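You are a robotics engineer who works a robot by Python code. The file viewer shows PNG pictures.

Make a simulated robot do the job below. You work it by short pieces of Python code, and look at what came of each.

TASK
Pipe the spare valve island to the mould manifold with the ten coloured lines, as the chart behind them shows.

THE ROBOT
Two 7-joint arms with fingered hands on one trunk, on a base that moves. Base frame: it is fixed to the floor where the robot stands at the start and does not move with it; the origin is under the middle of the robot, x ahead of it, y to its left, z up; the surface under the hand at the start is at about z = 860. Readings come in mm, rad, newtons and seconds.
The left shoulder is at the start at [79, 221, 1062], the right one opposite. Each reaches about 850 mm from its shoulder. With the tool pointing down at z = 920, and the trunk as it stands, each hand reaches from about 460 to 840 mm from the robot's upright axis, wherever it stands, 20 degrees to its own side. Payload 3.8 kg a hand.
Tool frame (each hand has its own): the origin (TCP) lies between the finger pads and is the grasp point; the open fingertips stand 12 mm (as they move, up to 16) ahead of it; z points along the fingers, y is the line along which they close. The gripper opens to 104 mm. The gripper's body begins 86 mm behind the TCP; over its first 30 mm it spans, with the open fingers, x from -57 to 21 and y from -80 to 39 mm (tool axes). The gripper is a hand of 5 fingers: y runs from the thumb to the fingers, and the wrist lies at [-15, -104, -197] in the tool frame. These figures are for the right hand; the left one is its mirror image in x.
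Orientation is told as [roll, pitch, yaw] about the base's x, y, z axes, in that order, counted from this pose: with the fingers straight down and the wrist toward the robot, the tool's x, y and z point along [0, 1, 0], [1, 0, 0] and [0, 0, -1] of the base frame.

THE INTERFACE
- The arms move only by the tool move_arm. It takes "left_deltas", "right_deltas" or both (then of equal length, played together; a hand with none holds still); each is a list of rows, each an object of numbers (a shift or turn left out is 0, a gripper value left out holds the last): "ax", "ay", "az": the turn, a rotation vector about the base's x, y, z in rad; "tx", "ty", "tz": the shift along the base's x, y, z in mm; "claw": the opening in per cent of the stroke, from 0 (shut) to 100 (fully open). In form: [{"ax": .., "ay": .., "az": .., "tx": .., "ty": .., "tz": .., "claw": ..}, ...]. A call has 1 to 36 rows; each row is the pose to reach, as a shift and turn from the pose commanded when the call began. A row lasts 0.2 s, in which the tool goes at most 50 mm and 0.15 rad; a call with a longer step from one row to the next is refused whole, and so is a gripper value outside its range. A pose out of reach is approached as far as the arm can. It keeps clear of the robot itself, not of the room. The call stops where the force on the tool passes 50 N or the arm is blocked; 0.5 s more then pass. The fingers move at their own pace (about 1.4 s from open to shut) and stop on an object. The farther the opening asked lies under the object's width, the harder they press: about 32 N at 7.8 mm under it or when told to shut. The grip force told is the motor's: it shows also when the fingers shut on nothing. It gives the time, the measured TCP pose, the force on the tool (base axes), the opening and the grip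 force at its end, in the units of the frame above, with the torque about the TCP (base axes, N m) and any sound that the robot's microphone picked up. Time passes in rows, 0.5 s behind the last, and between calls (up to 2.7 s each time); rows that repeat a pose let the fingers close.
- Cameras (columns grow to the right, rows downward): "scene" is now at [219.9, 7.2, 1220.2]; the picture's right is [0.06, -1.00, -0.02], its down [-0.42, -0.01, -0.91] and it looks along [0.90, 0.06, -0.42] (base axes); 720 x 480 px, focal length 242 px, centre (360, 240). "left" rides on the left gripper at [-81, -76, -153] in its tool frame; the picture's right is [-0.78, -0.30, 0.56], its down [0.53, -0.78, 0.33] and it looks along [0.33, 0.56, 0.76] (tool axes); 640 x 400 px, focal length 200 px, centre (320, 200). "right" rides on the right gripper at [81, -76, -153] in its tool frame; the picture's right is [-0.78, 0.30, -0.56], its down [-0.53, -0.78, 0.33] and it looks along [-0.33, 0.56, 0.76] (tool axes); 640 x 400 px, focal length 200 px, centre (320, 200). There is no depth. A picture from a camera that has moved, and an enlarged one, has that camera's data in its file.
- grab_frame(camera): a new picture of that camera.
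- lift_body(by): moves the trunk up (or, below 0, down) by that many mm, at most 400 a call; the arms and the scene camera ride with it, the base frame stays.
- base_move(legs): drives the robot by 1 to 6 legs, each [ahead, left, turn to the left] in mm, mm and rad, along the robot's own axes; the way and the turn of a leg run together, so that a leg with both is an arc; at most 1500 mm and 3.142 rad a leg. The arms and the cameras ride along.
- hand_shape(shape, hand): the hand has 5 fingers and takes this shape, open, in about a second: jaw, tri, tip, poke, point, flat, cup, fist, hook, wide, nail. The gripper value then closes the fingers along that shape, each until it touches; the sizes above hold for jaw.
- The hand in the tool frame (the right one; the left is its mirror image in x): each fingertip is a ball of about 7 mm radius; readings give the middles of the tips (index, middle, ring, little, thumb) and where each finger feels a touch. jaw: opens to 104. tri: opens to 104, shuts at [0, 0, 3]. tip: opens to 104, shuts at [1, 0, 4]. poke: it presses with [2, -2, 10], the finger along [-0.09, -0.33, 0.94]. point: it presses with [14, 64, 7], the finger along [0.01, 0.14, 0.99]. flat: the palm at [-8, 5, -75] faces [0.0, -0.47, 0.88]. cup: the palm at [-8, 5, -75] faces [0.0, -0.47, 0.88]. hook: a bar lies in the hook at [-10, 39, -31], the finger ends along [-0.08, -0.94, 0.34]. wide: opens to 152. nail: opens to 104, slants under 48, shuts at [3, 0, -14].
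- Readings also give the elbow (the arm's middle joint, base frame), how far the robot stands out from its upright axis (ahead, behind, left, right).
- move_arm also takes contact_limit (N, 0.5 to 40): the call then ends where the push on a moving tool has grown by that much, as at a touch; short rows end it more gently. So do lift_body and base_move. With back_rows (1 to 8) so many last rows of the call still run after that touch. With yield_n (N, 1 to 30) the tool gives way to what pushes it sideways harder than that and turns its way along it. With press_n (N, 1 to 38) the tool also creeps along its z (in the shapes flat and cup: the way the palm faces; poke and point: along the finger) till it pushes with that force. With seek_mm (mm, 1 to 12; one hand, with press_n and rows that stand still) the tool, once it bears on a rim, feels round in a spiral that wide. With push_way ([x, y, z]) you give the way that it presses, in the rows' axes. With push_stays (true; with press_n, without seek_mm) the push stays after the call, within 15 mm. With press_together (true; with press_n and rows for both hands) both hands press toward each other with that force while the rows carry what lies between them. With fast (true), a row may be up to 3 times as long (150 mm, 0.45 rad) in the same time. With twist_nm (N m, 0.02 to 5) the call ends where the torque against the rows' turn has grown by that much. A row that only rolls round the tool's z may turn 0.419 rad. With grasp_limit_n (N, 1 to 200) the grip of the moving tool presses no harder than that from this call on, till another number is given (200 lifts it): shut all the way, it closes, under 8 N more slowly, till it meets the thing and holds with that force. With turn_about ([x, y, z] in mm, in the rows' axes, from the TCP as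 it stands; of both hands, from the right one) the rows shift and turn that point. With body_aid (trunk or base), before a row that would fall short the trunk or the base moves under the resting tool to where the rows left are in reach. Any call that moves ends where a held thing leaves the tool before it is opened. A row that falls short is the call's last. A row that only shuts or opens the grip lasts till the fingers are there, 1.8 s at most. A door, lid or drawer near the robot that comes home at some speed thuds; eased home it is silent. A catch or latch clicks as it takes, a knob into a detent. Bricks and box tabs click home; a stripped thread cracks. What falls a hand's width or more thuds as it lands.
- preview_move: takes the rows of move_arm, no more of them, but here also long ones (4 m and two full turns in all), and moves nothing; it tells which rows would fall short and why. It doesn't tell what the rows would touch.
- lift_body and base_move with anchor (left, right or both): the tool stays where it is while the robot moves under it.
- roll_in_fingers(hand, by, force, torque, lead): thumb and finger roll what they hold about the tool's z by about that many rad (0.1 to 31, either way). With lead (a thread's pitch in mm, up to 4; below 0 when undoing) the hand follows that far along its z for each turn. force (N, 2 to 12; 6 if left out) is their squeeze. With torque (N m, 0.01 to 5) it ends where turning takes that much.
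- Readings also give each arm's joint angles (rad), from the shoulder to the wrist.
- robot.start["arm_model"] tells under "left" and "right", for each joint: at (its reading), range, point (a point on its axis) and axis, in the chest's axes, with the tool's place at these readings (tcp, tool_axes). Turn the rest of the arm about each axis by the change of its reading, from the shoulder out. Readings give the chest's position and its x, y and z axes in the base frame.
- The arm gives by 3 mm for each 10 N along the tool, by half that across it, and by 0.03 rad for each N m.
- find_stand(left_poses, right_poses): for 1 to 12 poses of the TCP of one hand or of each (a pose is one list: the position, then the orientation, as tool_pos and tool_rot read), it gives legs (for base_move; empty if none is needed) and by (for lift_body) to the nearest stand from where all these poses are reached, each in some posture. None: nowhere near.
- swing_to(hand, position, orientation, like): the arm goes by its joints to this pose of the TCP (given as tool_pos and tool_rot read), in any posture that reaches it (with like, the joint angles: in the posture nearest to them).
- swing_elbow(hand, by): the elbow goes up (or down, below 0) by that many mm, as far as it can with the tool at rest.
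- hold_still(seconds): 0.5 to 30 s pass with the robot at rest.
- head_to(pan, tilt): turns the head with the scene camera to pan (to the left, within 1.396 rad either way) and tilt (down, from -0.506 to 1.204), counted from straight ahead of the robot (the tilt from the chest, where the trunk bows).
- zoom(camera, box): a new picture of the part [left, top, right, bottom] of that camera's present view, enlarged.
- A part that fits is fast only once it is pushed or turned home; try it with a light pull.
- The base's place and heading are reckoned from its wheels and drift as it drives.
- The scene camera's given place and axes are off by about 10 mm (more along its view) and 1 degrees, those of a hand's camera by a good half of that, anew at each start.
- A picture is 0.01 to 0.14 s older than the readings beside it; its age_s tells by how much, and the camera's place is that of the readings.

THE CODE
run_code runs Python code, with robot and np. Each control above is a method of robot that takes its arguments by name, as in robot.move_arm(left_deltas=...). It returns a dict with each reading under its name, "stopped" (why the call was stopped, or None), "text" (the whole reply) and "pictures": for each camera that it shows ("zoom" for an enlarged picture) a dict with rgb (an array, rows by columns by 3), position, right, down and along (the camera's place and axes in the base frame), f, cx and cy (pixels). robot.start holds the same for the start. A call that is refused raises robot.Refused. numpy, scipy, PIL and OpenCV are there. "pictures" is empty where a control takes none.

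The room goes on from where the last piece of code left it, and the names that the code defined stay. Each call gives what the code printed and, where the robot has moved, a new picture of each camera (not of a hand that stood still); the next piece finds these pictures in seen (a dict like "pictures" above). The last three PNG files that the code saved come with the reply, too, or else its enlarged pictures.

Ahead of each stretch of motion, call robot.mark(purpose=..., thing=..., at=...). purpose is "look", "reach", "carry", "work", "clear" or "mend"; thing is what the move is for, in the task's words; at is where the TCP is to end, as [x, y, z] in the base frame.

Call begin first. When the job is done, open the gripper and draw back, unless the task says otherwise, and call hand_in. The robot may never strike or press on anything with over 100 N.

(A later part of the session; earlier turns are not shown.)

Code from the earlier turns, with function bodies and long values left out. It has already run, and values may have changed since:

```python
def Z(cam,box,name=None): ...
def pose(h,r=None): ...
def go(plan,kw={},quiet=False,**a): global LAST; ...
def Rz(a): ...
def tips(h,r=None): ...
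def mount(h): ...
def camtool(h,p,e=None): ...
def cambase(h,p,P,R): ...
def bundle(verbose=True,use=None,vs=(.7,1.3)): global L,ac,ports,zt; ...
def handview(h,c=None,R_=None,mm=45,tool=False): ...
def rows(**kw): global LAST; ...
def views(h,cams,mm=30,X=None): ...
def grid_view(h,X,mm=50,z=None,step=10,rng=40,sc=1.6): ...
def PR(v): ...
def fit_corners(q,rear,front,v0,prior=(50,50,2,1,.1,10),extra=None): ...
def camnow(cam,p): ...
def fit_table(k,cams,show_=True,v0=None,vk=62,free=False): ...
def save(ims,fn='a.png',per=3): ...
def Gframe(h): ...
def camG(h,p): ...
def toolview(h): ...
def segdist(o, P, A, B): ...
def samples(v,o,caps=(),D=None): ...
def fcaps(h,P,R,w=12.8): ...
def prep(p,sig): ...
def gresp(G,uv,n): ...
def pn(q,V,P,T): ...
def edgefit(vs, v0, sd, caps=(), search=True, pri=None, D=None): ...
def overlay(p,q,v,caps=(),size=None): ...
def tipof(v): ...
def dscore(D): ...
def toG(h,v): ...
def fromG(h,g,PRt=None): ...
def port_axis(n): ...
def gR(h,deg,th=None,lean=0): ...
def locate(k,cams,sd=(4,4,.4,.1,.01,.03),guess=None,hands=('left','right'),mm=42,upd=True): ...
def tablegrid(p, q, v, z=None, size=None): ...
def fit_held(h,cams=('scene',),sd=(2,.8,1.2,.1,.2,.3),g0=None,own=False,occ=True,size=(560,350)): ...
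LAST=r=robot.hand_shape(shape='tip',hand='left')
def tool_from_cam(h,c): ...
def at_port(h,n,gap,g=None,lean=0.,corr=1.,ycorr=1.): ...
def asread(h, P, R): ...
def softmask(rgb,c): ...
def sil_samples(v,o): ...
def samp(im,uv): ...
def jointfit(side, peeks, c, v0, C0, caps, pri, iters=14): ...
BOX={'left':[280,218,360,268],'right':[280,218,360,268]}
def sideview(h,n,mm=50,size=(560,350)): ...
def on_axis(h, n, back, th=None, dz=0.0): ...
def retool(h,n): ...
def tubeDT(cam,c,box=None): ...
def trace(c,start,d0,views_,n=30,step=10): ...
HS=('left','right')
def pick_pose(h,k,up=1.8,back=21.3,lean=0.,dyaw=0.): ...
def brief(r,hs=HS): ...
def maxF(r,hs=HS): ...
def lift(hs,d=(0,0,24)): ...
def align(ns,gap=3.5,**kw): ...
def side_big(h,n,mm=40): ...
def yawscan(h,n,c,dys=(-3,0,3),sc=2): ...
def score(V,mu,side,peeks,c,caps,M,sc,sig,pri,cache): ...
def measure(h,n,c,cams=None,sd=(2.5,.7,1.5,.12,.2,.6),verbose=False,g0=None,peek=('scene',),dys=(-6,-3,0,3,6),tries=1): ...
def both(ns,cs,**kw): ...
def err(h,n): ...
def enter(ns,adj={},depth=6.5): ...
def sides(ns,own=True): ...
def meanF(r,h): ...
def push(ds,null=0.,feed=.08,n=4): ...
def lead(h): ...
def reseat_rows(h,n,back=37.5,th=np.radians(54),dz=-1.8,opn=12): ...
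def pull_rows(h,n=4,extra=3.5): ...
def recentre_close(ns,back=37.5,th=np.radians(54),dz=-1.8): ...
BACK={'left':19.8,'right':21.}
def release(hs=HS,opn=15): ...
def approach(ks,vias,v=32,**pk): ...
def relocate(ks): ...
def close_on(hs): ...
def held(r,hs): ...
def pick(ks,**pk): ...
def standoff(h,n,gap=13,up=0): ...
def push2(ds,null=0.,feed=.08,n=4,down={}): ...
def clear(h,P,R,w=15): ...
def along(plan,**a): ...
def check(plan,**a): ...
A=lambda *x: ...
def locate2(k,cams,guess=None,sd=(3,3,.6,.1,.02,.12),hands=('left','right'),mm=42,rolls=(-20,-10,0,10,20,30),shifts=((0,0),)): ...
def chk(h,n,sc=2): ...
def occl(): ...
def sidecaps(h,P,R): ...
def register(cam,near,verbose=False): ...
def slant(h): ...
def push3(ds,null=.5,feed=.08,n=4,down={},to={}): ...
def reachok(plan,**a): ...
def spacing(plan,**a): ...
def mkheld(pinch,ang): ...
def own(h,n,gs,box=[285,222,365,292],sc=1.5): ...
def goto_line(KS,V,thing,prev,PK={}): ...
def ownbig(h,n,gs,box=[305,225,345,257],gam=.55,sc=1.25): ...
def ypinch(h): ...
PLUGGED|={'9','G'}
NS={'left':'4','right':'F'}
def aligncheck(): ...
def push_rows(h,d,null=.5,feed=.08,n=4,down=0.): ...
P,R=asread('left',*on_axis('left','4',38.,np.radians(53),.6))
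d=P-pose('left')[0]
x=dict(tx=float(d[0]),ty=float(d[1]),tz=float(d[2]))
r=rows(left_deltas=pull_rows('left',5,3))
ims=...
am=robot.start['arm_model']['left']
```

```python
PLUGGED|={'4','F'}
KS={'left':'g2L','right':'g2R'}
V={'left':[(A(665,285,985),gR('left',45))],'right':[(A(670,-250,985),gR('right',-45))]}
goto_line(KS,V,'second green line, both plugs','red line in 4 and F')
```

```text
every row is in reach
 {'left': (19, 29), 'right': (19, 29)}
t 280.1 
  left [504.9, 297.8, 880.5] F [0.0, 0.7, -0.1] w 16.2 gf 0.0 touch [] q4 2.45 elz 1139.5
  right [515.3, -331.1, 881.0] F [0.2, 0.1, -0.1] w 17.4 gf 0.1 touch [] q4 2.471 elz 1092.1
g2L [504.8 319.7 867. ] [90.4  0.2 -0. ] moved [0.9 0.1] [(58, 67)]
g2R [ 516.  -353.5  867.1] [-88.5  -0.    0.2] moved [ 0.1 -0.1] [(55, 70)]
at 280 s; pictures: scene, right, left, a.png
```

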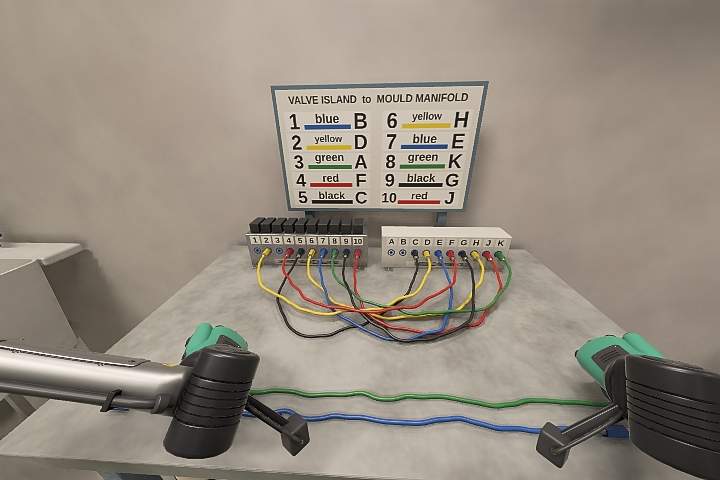

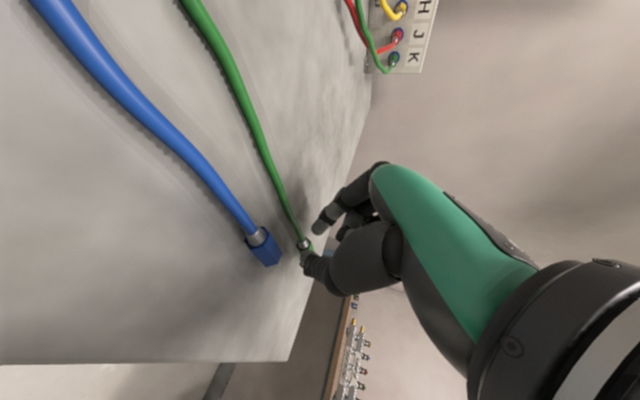

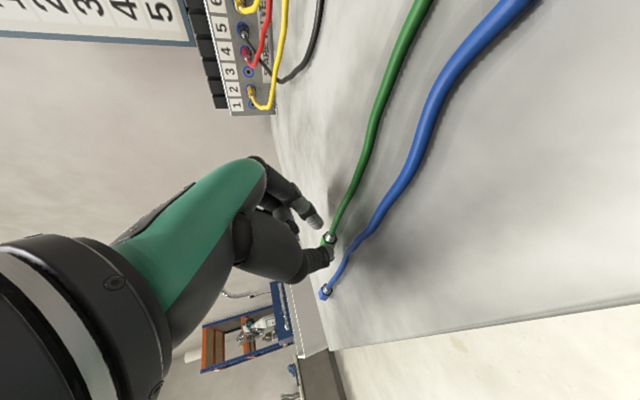

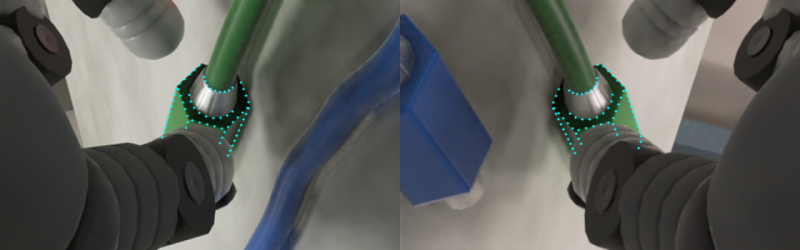

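```python
ok=pick(KS); print(ok)
save([Z(h,BOX[h])['rgb'] for h in HS],per=2)
NS={'left':'3','right':'A'}; CS={'left':'g','right':'g'}
pl,pr=pose('left')[0],pose('right')[0]
plan={'left':[(pl+[5,-2,18],gR('left',89,48)),(A(555,318,958),gR('left',78,53)),(A(632,330,1022),gR('left',50,58)),(A(720,318,1018),gR('left',16,58)),(A(775,306,970),gR('left',2,53)),standoff('left','3',13,16)],
      'right':[(pr+[5,4,18],gR('right',-87,48)),(A(560,-268,958),gR('right',-76,53)),(A(634,-155,1022),gR('right',-50,58)),(A(722,-50,1018),gR('right',-16,58)),(A(778,-14,965),gR('right',-2,53)),standoff('right','A',13,0)]}
spacing(plan,v=19,w=.085); reachok(plan,v=19,w=.085)
```

```text
t 282.9 
  left [504.1, 297.2, 872.6] F [0.43, -0.21, 2.55] w 0.0 gf 4.7 touch [[-1.8, 5.7, 7.2], [-0.1, -4.0, 4.7]] q4 2.443 elz 1137.6
  right [517.2, -328.9, 870.4] F [0.54, 0.09, 1.97] w 0.1 gf 9.9 touch [[1.0, 6.4, 7.9], [0.1, -2.6, 4.5]] q4 2.47 elz 1086.5
True
[624, 618, 611, 605, 598, 592, 585, 574, 561, 549, 537, 524, 512, 499, 485, 469, 453, 438, 422, 406, 390, 375, 362, 351, 341, 330, 321, 318, 317, 316, 316] 626.0
every row is in reach
 {'left': (31, 55), 'right': (31, 55)}
at 283 s; pictures: scene, right, left, a.png
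```

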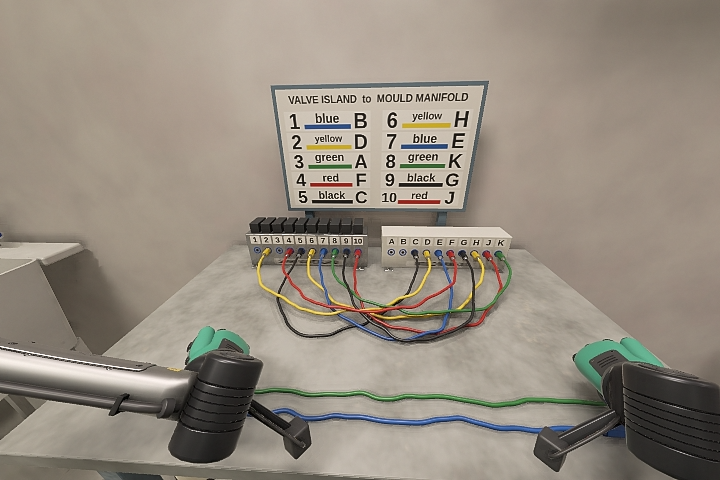

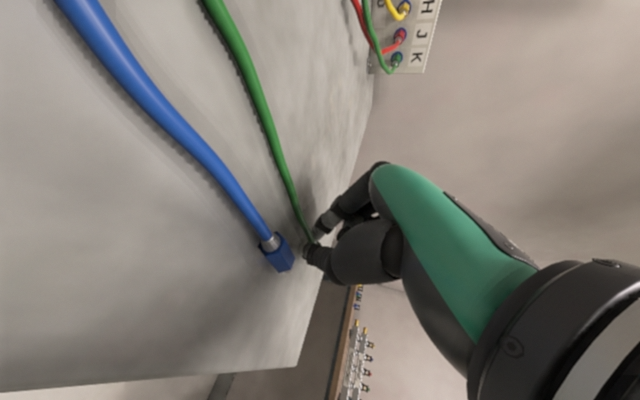

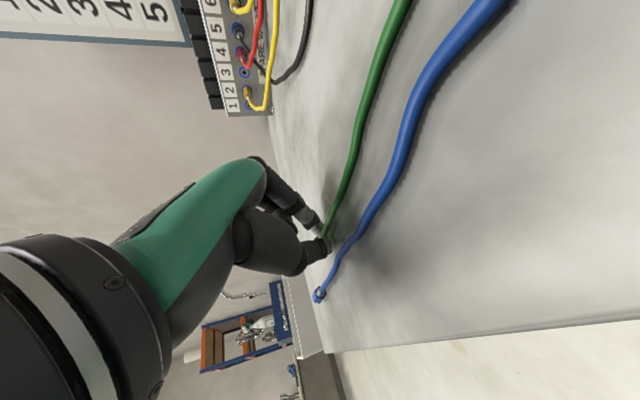

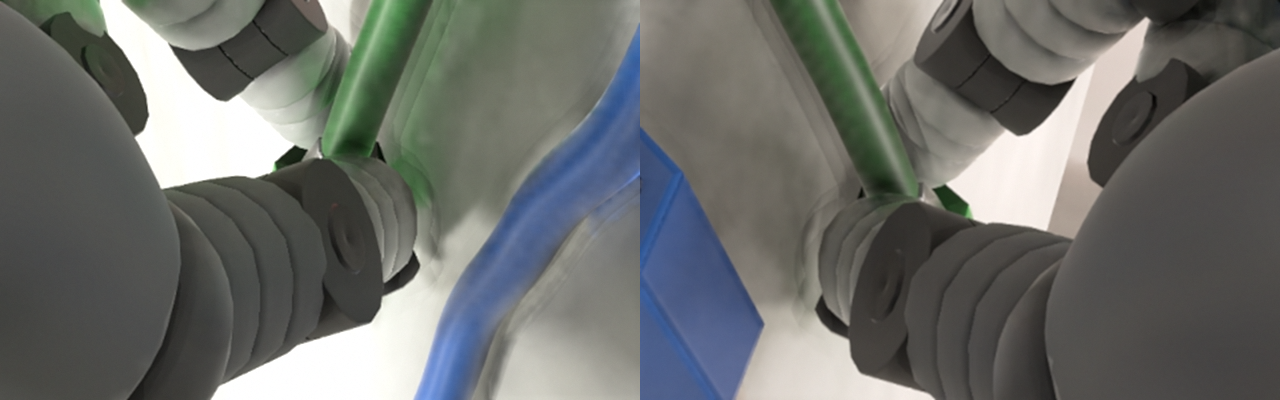

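```python
robot.mark(purpose='carry',thing='second green line, to ports 3 and A',at=[float(x) for x in plan['left'][-1][0]])
r=go(plan,v=19,w=.085,quiet=True); brief(r)
both(NS,CS)
```

```text
t 290.0 
  left [809.0, 304.6, 930.9] F [0.2, 1.2, 0.2] w 0.0 gf 4.6 touch [[-1.5, 0.7, 5.9], [-0.9, -6.6, 6.5]] q4 1.178 elz 1090.2
  right [810.7, -14.0, 916.3] F [0.4, 0.0, -0.9] w 0.1 gf 4.3 touch [[1.4, 2.3, 7.1], [0.4, -2.8, 5.8]] q4 1.276 elz 1090.5
left 3 pinch [ 2.6  1.4 -6.8] [ -1.2 -13.4  -5.4] port-tip [ 15.   -1.6 -26.7] axis [ -0.7 -13.6] alts -1.5:96 -1.6:96 -2.5:95 -2.6:95 -2.7:95 tool-read [0.  0.6 1.4]
right A pinch [ 3.8  0.3 -5.6] [-0.6 -5.9  2.2] port-tip [14.2  2.5 -6.5] axis [ 0.1 -5.9] alts 2.6:118 2.5:118 2.5:118 2.5:118 2.5:118 tool-read [-0.  -0.5  1.1]
at 290 s; pictures: scene, right, left, a.png
```

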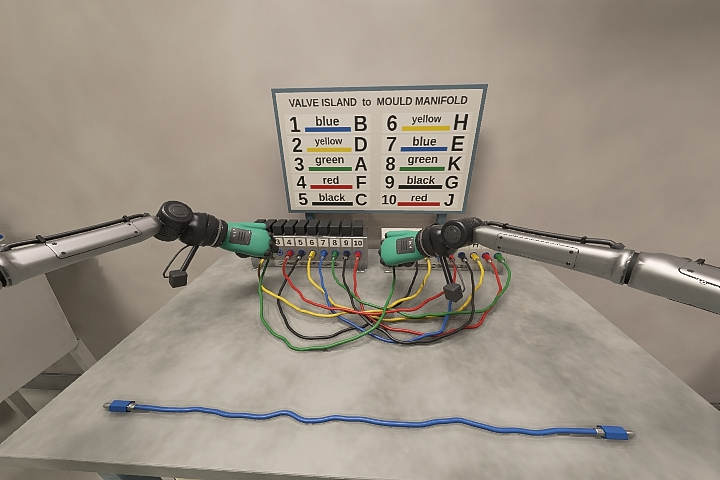

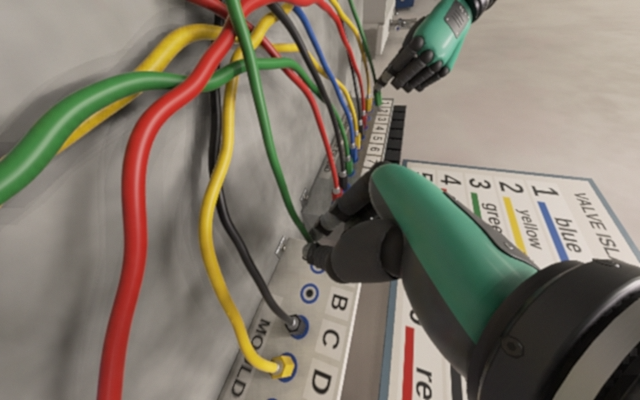

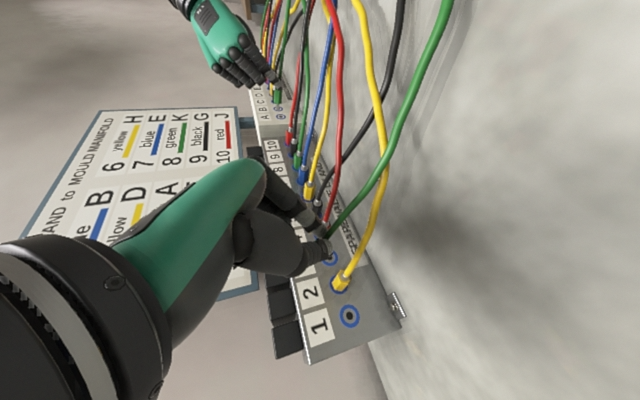

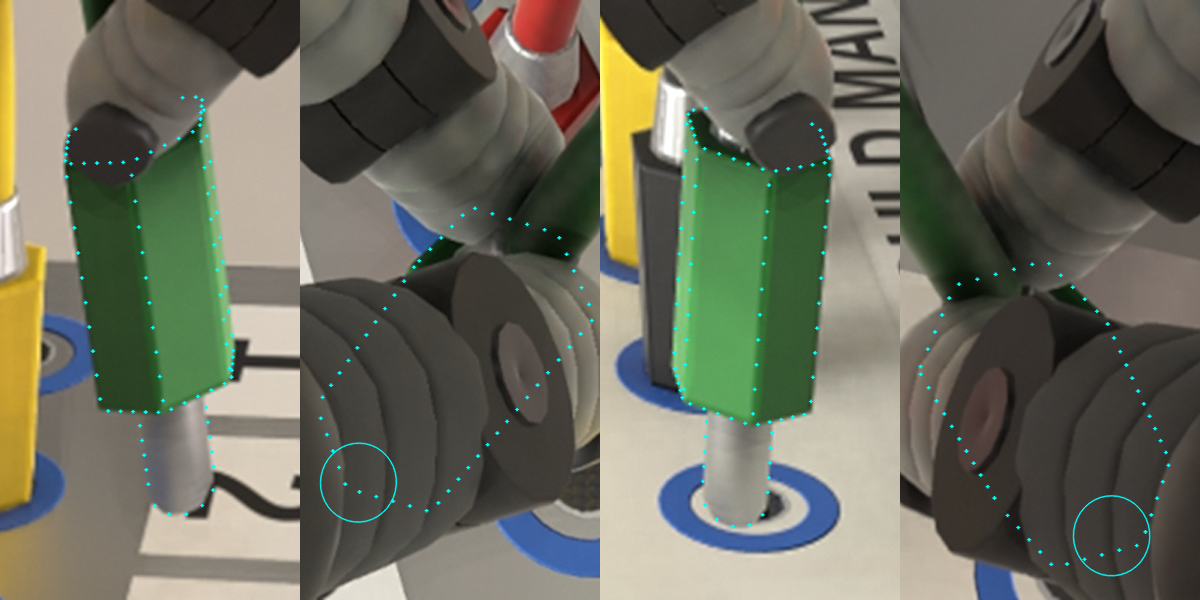

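```python
if reachok({h:[at_port(h,n,-10)] for h,n in NS.items()},v=10): aligncheck()
```

```text
every row is in reach
 {'left': (5, 23), 'right': (5, 31)}
t 291.7 
  left [820.6, 301.3, 916.3] F [0.5, -0.5, 0.0] w 0.0 gf 4.6 touch [[-1.1, 1.4, 6.4], [-0.5, -5.7, 6.1]] q4 0.805 elz 1094.8
  right [821.2, -11.9, 914.1] F [0.2, 0.3, -0.3] w 0.1 gf 4.3 touch [[1.7, 2.5, 7.6], [0.1, -3.2, 6.9]] q4 1.087 elz 1087.8
left [3.8 0.8 1.4] [-0.1  0.7  0.1] 1.3
right [3.2 0.  1.2] [ 0.9 -0.3  1.1] 0.1
px/mm 14.04480157280347
px/mm 13.84656883340132
  reg left [('4', 11, 0.1, 1.5), ('1', 60, -0.3, 0.3), ('8', 26, 0.0, 1.1), ('9', 11, -1.0, 2.1), ('10', 11, 0.7, 0.2), ('A', 55, 0.1, 0.4), ('B', 35, 0.2, 0.5), ('C', 23, -0.0, 0.5)] [-0.5   0.95  0.86  0.48 -0.4  -0.55  0.08 -0.12  0.02]
(0, 255, 255) port-tip [3.81 0.78 1.39]
  reg right [('C', 14, -0.1, 0.4), ('D', 10, -0.1, 0.3), ('8', 21, -0.2, 1.2), ('2', 6, -0.0, 0.3)] [-0.42  0.03  0.65 -0.08 -0.32  0.56  0.04  0.03  0.06]
(0, 255, 255) port-tip [ 3.26 -0.    1.2 ]
at 292 s; pictures: scene, right, left, s3.png, a.png
```

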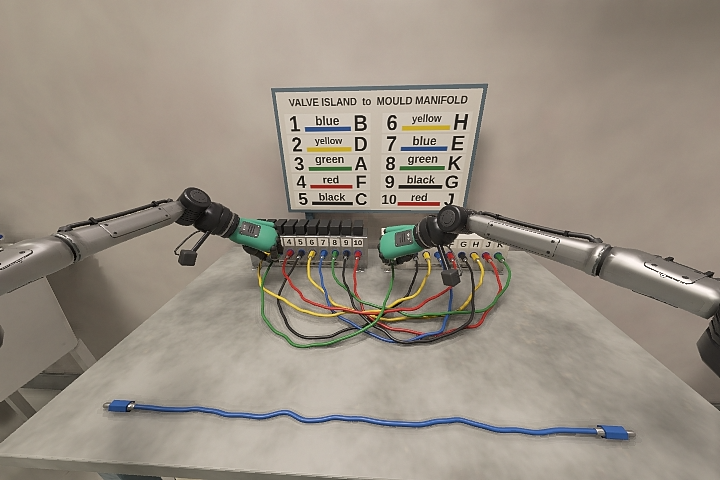

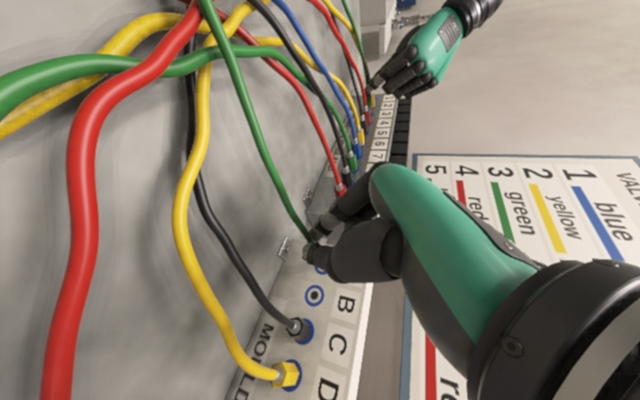

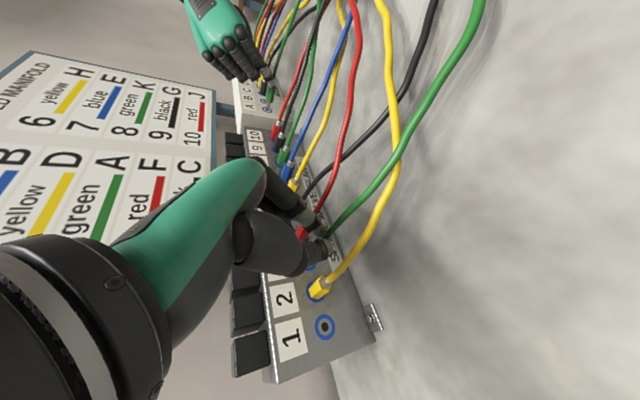

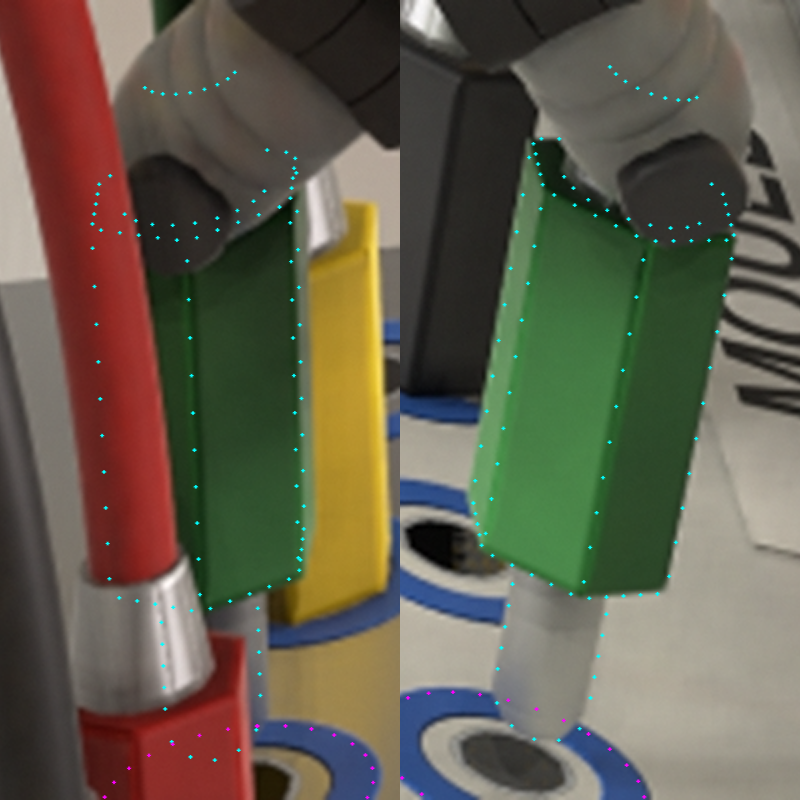

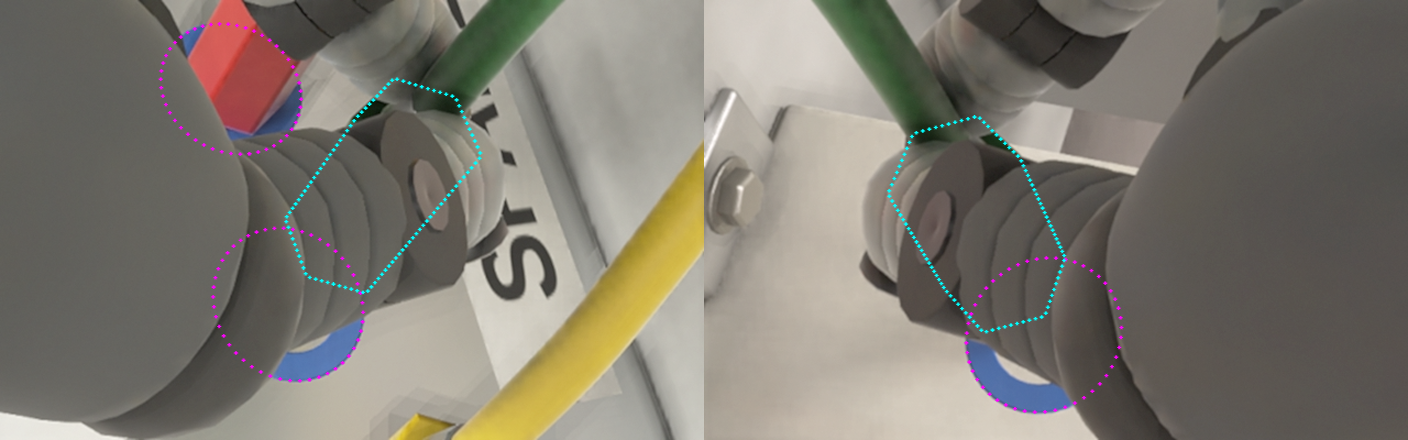

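```python
robot.mark(purpose='work',thing='second green line, push into ports 3 and A',at=[float(x) for x in pose('left')[0]+[20,0,0]])
enter(NS,adj={'left':A(0,0,-.55),'right':A(0,0,-.2)})
save(sides(NS),'s2.png',per=4)
```

```text
t 293.9 stopped in row 7 (left hand): the force on the tool changed by as much as was asked; the commanded pose now lies on the row's line, as far along as the tool got
  left [830.9, 303.6, 918.2] F [-3.4, -0.7, -0.2] w 0.0 gf 7.5 touch [[-1.4, 2.3, 5.6], [-1.9, -5.0, 5.5]] q4 0.695 elz 1091.5
  right [829.6, -12.4, 917.1] F [-1.3, -0.8, 0.3] w 0.1 gf 4.7 touch [[1.0, 3.0, 6.1], [0.3, -4.6, 7.1]] q4 1.023 elz 1082.2
  travel left [10.3  2.3  1.9] gap was 3.8
  travel right [ 8.4 -0.5  3. ] gap was 3.2
at 294 s; pictures: scene, right, left, s2.png
```

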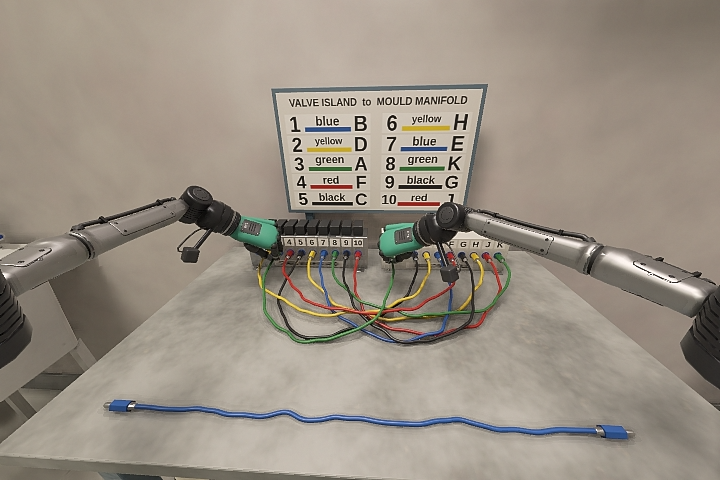

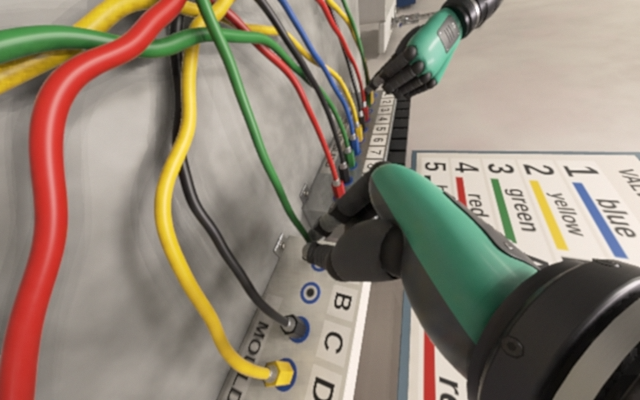

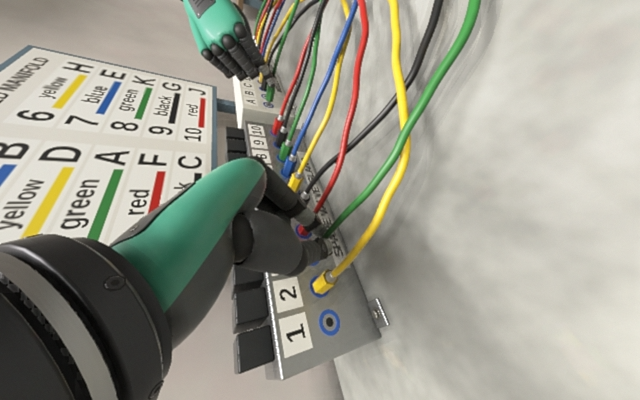

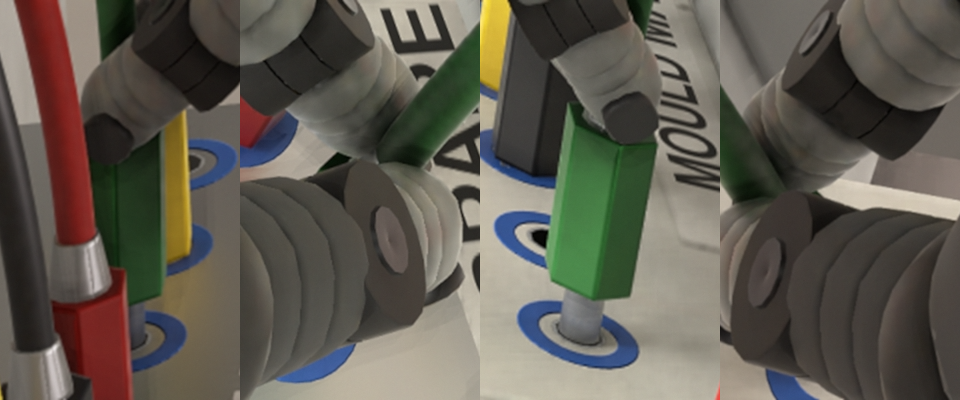

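```python
push3({'left':8,'right':10.5},n=5,to={'left':46,'right':44})
save(sides(NS),'s2.png',per=4); print([l for l in LAST['text'].split('\n') if 'finger' in l])
```

```text
t 295.8 
  left [834.0, 303.0, 917.4] F [-8.55, -0.43, -0.45] w 0.0 gf 12.2 touch [[-1.3, 3.3, 5.9], [-1.4, -4.8, 5.5]] q4 0.979 elz 1080.5
  right [835.9, -10.8, 918.3] F [-8.6, -0.05, -0.08] w 0.1 gf 11.6 touch [[2.6, 2.4, 5.4], [1.6, -3.9, 6.4]] q4 1.018 elz 1078.5
  slant {'left': np.float64(45.8), 'right': np.float64(43.9)}
['left_fingertips: [[-1.2, 6.3, 4.9], [8.0, -3.3, -58.4], [24.8, -3.7, -64.4], [37.0, -5.9, -70.1], [-0.2, -10.2, 3.4]]', 'right_fingertips: [[2.5, 7.9, 4.8], [-8.0, -1.7, -57.4], [-25.0, -3.4, -65.1], [-36.5, -5.6, -68.3], [0.7, -9.0, 5.1]]']
at 296 s; pictures: scene, right, left, s2.png
```

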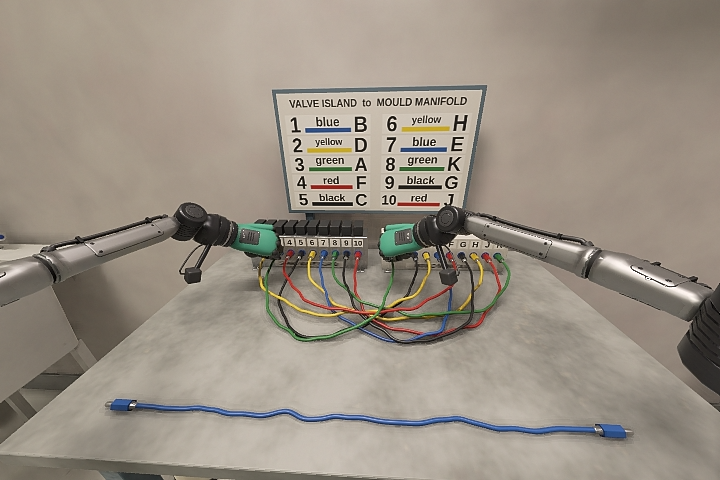

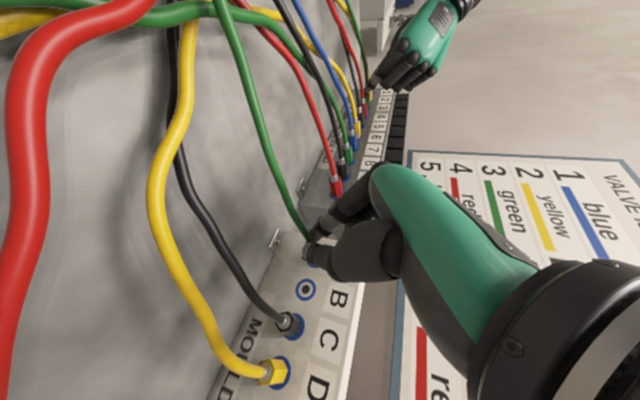

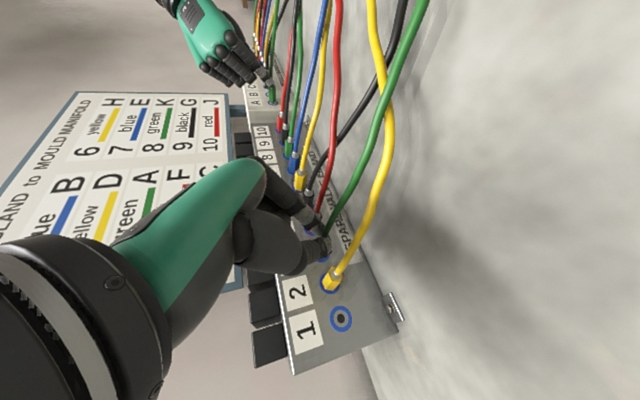

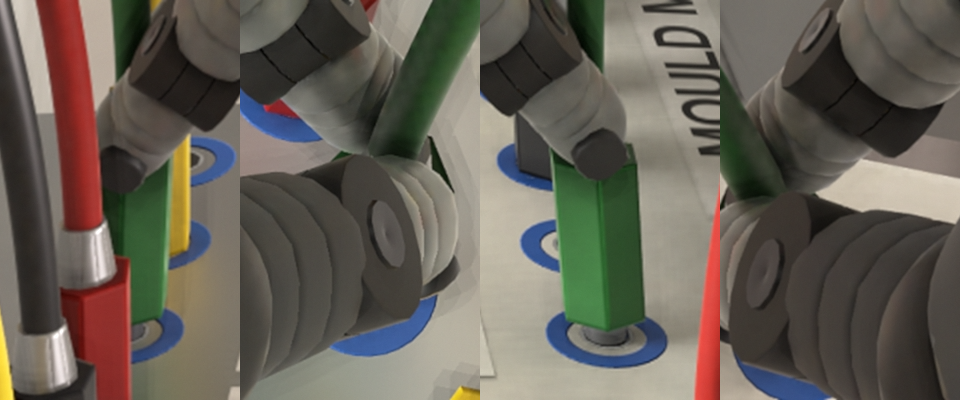

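```python
push3({'left':10.5,'right':10.5},down={'left':.7,'right':.7})
save(sides(NS),'s2.png',per=4)
```

```text
t 297.2  heard: snap, snap
  left [840.5, 303.2, 916.8] F [-15.71, -0.42, -1.11] w 0.0 gf 11.6 touch [[-0.5, 3.2, 6.3], [-1.2, -5.2, 5.8]] q4 0.904 elz 1075.9
  right [842.0, -12.5, 918.2] F [-15.76, 0.19, -1.52] w 0.1 gf 11.7 touch [[2.3, 3.1, 5.7], [2.3, -3.5, 6.5]] q4 0.942 elz 1072.9
  slant {'left': np.float64(45.7), 'right': np.float64(43.6)}
at 297 s; pictures: scene, right, left, s2.png
```

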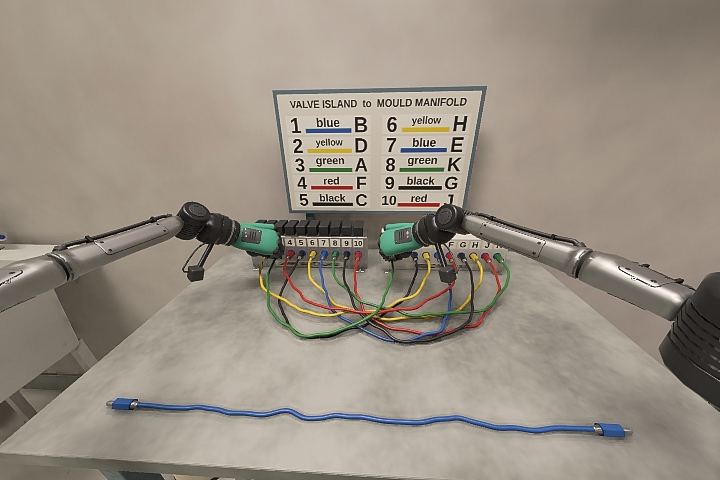

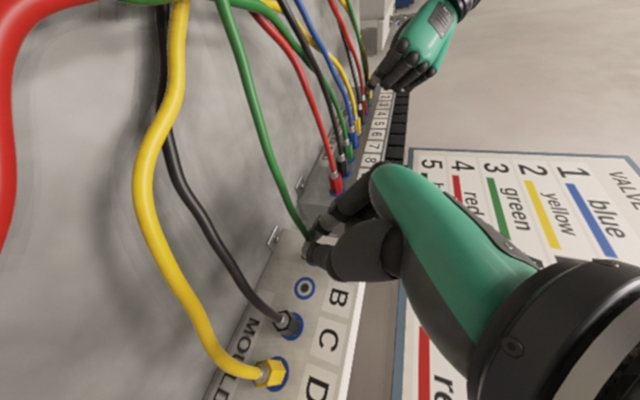

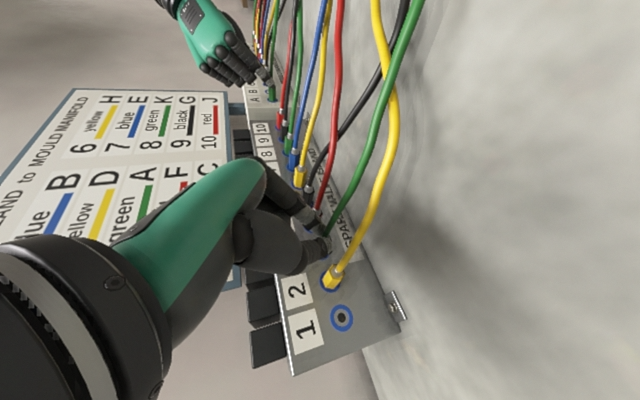

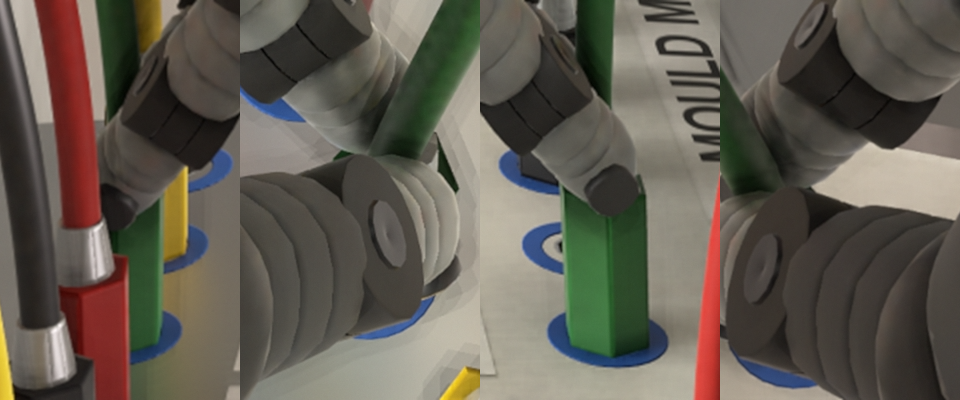

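```python
robot.mark(purpose='work',thing='second green line, light pull check at 3 and A',at=[float(x) for x in pose('left')[0]-[8,0,0]])
r=rows(left_deltas=pull_rows('left',5,4.2),right_deltas=pull_rows('right',5,4.2)); brief(r)
save(sides(NS),'s2.png',per=4)
ims=[]
for k in ('b2L','b2R'):
    ims+=locate2(k,('scene',),sd=(3,3,.5,.1,.02,.05),rolls=(0,),shifts=((0,0),(2,2),(-2,-2)))[2]
save(ims,per=2)
KS={'left':'b2L','right':'b2R'}
V={'left':[(A(660,340,985),gR('left',48))],'right':[(A(665,-140,990),gR('right',-48))]}
for dy,ln in ((8,0),(10,0),(12,0),(8,4),(8,-4)):
    PK={'left':dict(dyaw=dy,lean=ln),'right':dict(dyaw=-dy,lean=ln)}
    T={h:pick_pose(h,k,back=BACK[h],**PK[h]) for h,k in KS.items()}; print(dy,ln,[(T[h][0]+T[h][1]@[15*(1 if h=='left' else -1),-104,-197]).round() for h in HS])
    reachok({h:[(pose(h)[0]+[-12,0,30],pose(h)[1])]+V[h]+[(T[h][0]+[0,0,45],T[h][1]),(T[h][0]+[0,0,9],T[h][1]),T[h]] for h in T},v=32,smooth=1.5)
```

```text
t 298.7 
  left [836.0, 302.9, 914.6] F [4.17, 0.16, 0.72] w 0.0 gf 11.9 touch [[-0.2, 1.7, 6.9], [-0.9, -5.6, 5.4]] q4 0.995 elz 1076.1
  right [837.5, -12.1, 915.3] F [1.96, 1.31, 1.5] w 0.1 gf 5.5 touch [[0.4, 3.9, 6.6], [-0.5, -2.6, 8.1]] q4 1.031 elz 1077.1
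b2L [474.2 395.8 867.3] [90.6 -0.2  0.1] moved [0.  0.1] [(106, 110)] [0.96, 0.96, 0.96]
b2R [ 480.3 -277.5  867.3] [-89.6  -0.   -0.4] moved [0. 0.] [(102, 110)] [0.93, 0.92, 0.93]
8 0 [array([ 392.,  225., 1017.]), array([ 395., -108., 1017.])]
left hand would fall short: row 17, 18, 19, 20 (row 17: joint 4 at its end (1 is at the shoulder); short by 13.0 mm and 0.052 rad; the last pose is in reach with the trunk moved by 50.0 mm; with body_aid the robot looks for a place from which the rows are in reach)
 {'left': (20, 32), 'right': (20, 33)}
10 0 [array([ 397.,  223., 1017.]), array([ 400., -106., 1017.])]
every row is in reach
 {'left': (20, 32), 'right': (20, 33)}
12 0 [array([ 403.,  220., 1017.]), array([ 406., -103., 1017.])]
every row is in reach
 {'left': (20, 32), 'right': (20, 33)}
8 4 [array([ 382.,  224., 1009.]), array([ 385., -107., 1009.])]
left hand would fall short: row 16, 17, 18, 19, 20 (row 16: joint 4 at its end (1 is at the shoulder); short by 10.0 mm and 0.035 rad; the last pose is in reach with the trunk moved by 50.0 mm; with body_aid the robot looks for a place from which the rows are in reach)
 {'left': (20, 32), 'right': (20, 33)}
8 -4 [array([ 403.,  227., 1023.]), array([ 405., -110., 1024.])]
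every row is in reach
 {'left': (20, 32), 'right': (20, 33)}
at 299 s; pictures: scene, right, left, s2.png, a.png
```

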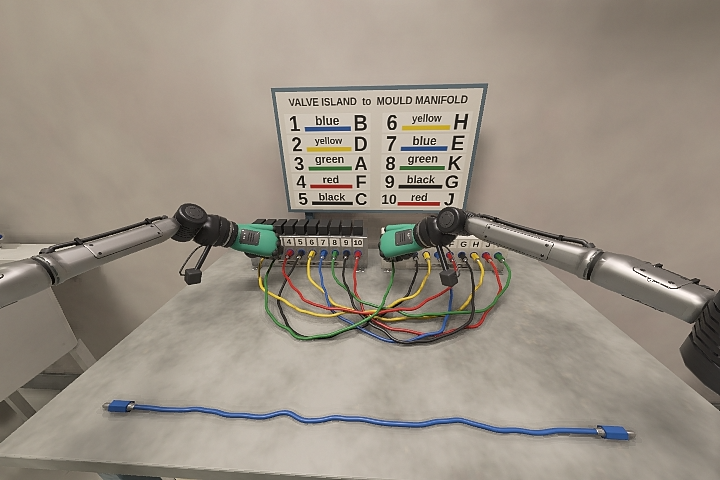

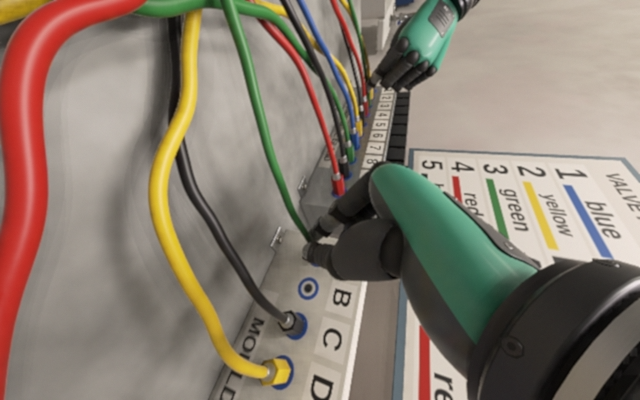

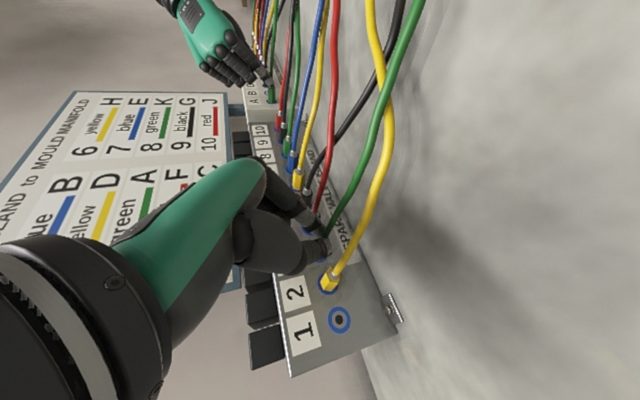

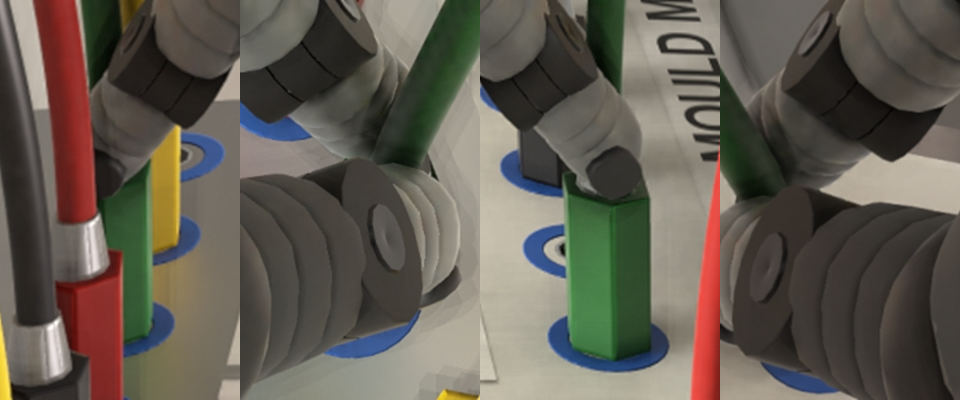

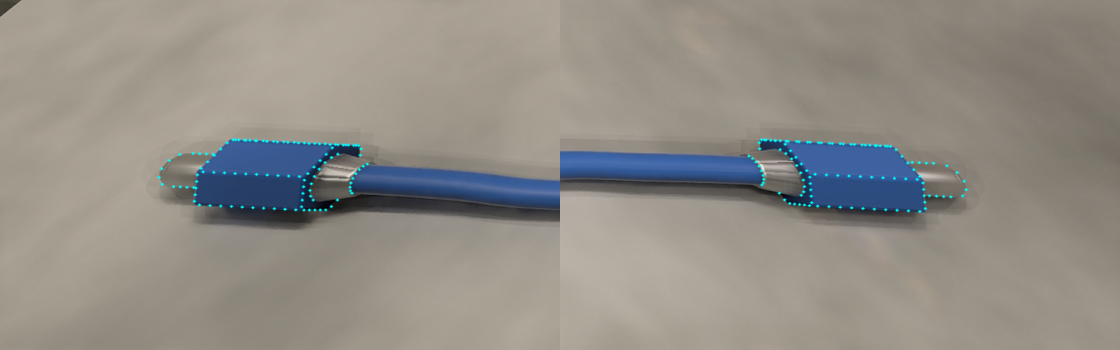

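```python
PLUGGED|={'3','A'}
PK={'left':dict(dyaw=12,lean=-2),'right':dict(dyaw=-11,lean=-2)}
BACK['left']=20.4; BACK['right']=20.9
goto_line(KS,V,'second blue line, both plugs','green line in 3 and A',PK)
```

```text
every row is in reach
 {'left': (20, 32), 'right': (20, 33)}
t 304.2 
  left [473.8, 370.2, 879.9] F [-0.2, 0.9, -0.6] w 19.0 gf 0.0 touch [] q4 2.468 elz 1115.1
  right [481.8, -253.6, 880.3] F [-0.1, 0.0, 0.9] w 17.0 gf 0.0 touch [] q4 2.414 elz 1156.7
b2L [473.8 395.9 866.8] [90.2  0.2  0.1] moved [-0.4  0. ] [(64, 73)]
b2R [ 480.6 -277.8  867.1] [-89.2   0.2  -0.3] moved [ 0.3 -0.3] [(62, 69)]
at 304 s; pictures: scene, right, left, a.png
```

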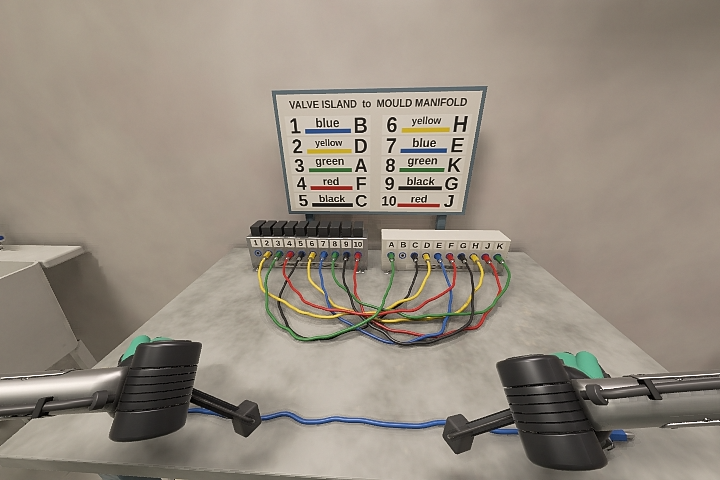

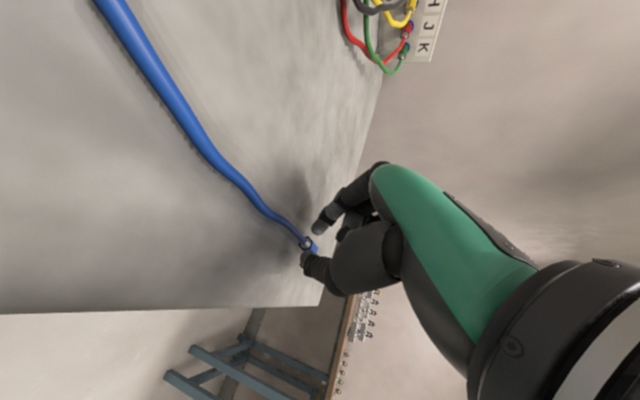

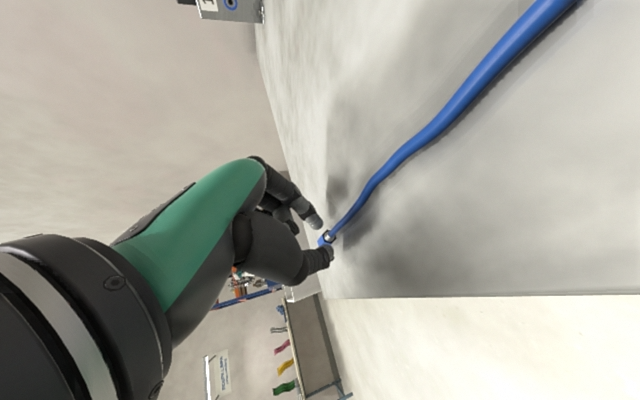

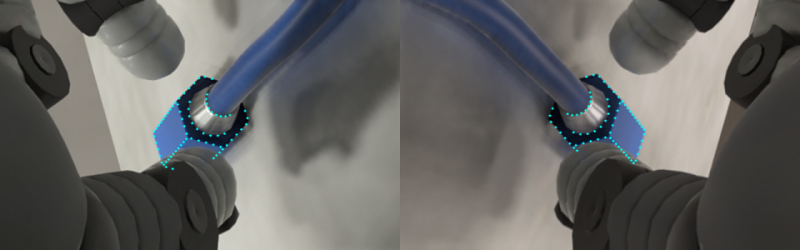

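```python
ok=pick(KS,**PK); print(ok)
save([Z(h,BOX[h])['rgb'] for h in HS],per=2)
NS={'left':'1','right':'B'}; CS={'left':'b','right':'b'}
pl,pr=pose('left')[0],pose('right')[0]
plan={'left':[(pl+[9,-2,18],gR('left',99,48,-2)),(A(548,385,960),gR('left',82,53)),(A(612,392,1048),gR('left',56,58)),(A(708,380,1048),gR('left',21,58)),(A(770,370,980),gR('left',3,53)),standoff('left','1',13,16)],
      'right':[(pr+[9,4,18],gR('right',-97,48,-2)),(A(552,-208,960),gR('right',-80,53)),(A(614,-148,1048),gR('right',-56,58)),(A(708,-72,1048),gR('right',-21,58)),(A(770,-46,980),gR('right',-3,53)),standoff('right','B',13,16)]}
spacing(plan,v=19,w=.085); reachok(plan,v=19,w=.085)
```

```text
t 307.0 
  left [475.8, 373.5, 871.4] F [0.51, -0.19, 1.6] w 3.0 gf 9.8 touch [[-3.9, 7.6, 9.5], [-0.9, -3.8, 5.6]] q4 2.464 elz 1114.3
  right [478.7, -253.6, 872.2] F [0.64, 0.33, 2.02] w 0.0 gf 10.1 touch [[0.7, 5.0, 7.7], [-0.1, -4.4, 5.4]] q4 2.416 elz 1153.2
True
[624, 620, 615, 610, 605, 600, 595, 589, 581, 573, 565, 557, 550, 541, 529, 517, 506, 494, 482, 470, 458, 449, 441, 435, 428, 421, 416, 414, 413, 412, 412] 627.0
every row is in reach
 {'left': (31, 56), 'right': (31, 54)}
at 307 s; pictures: scene, right, left, a.png
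```

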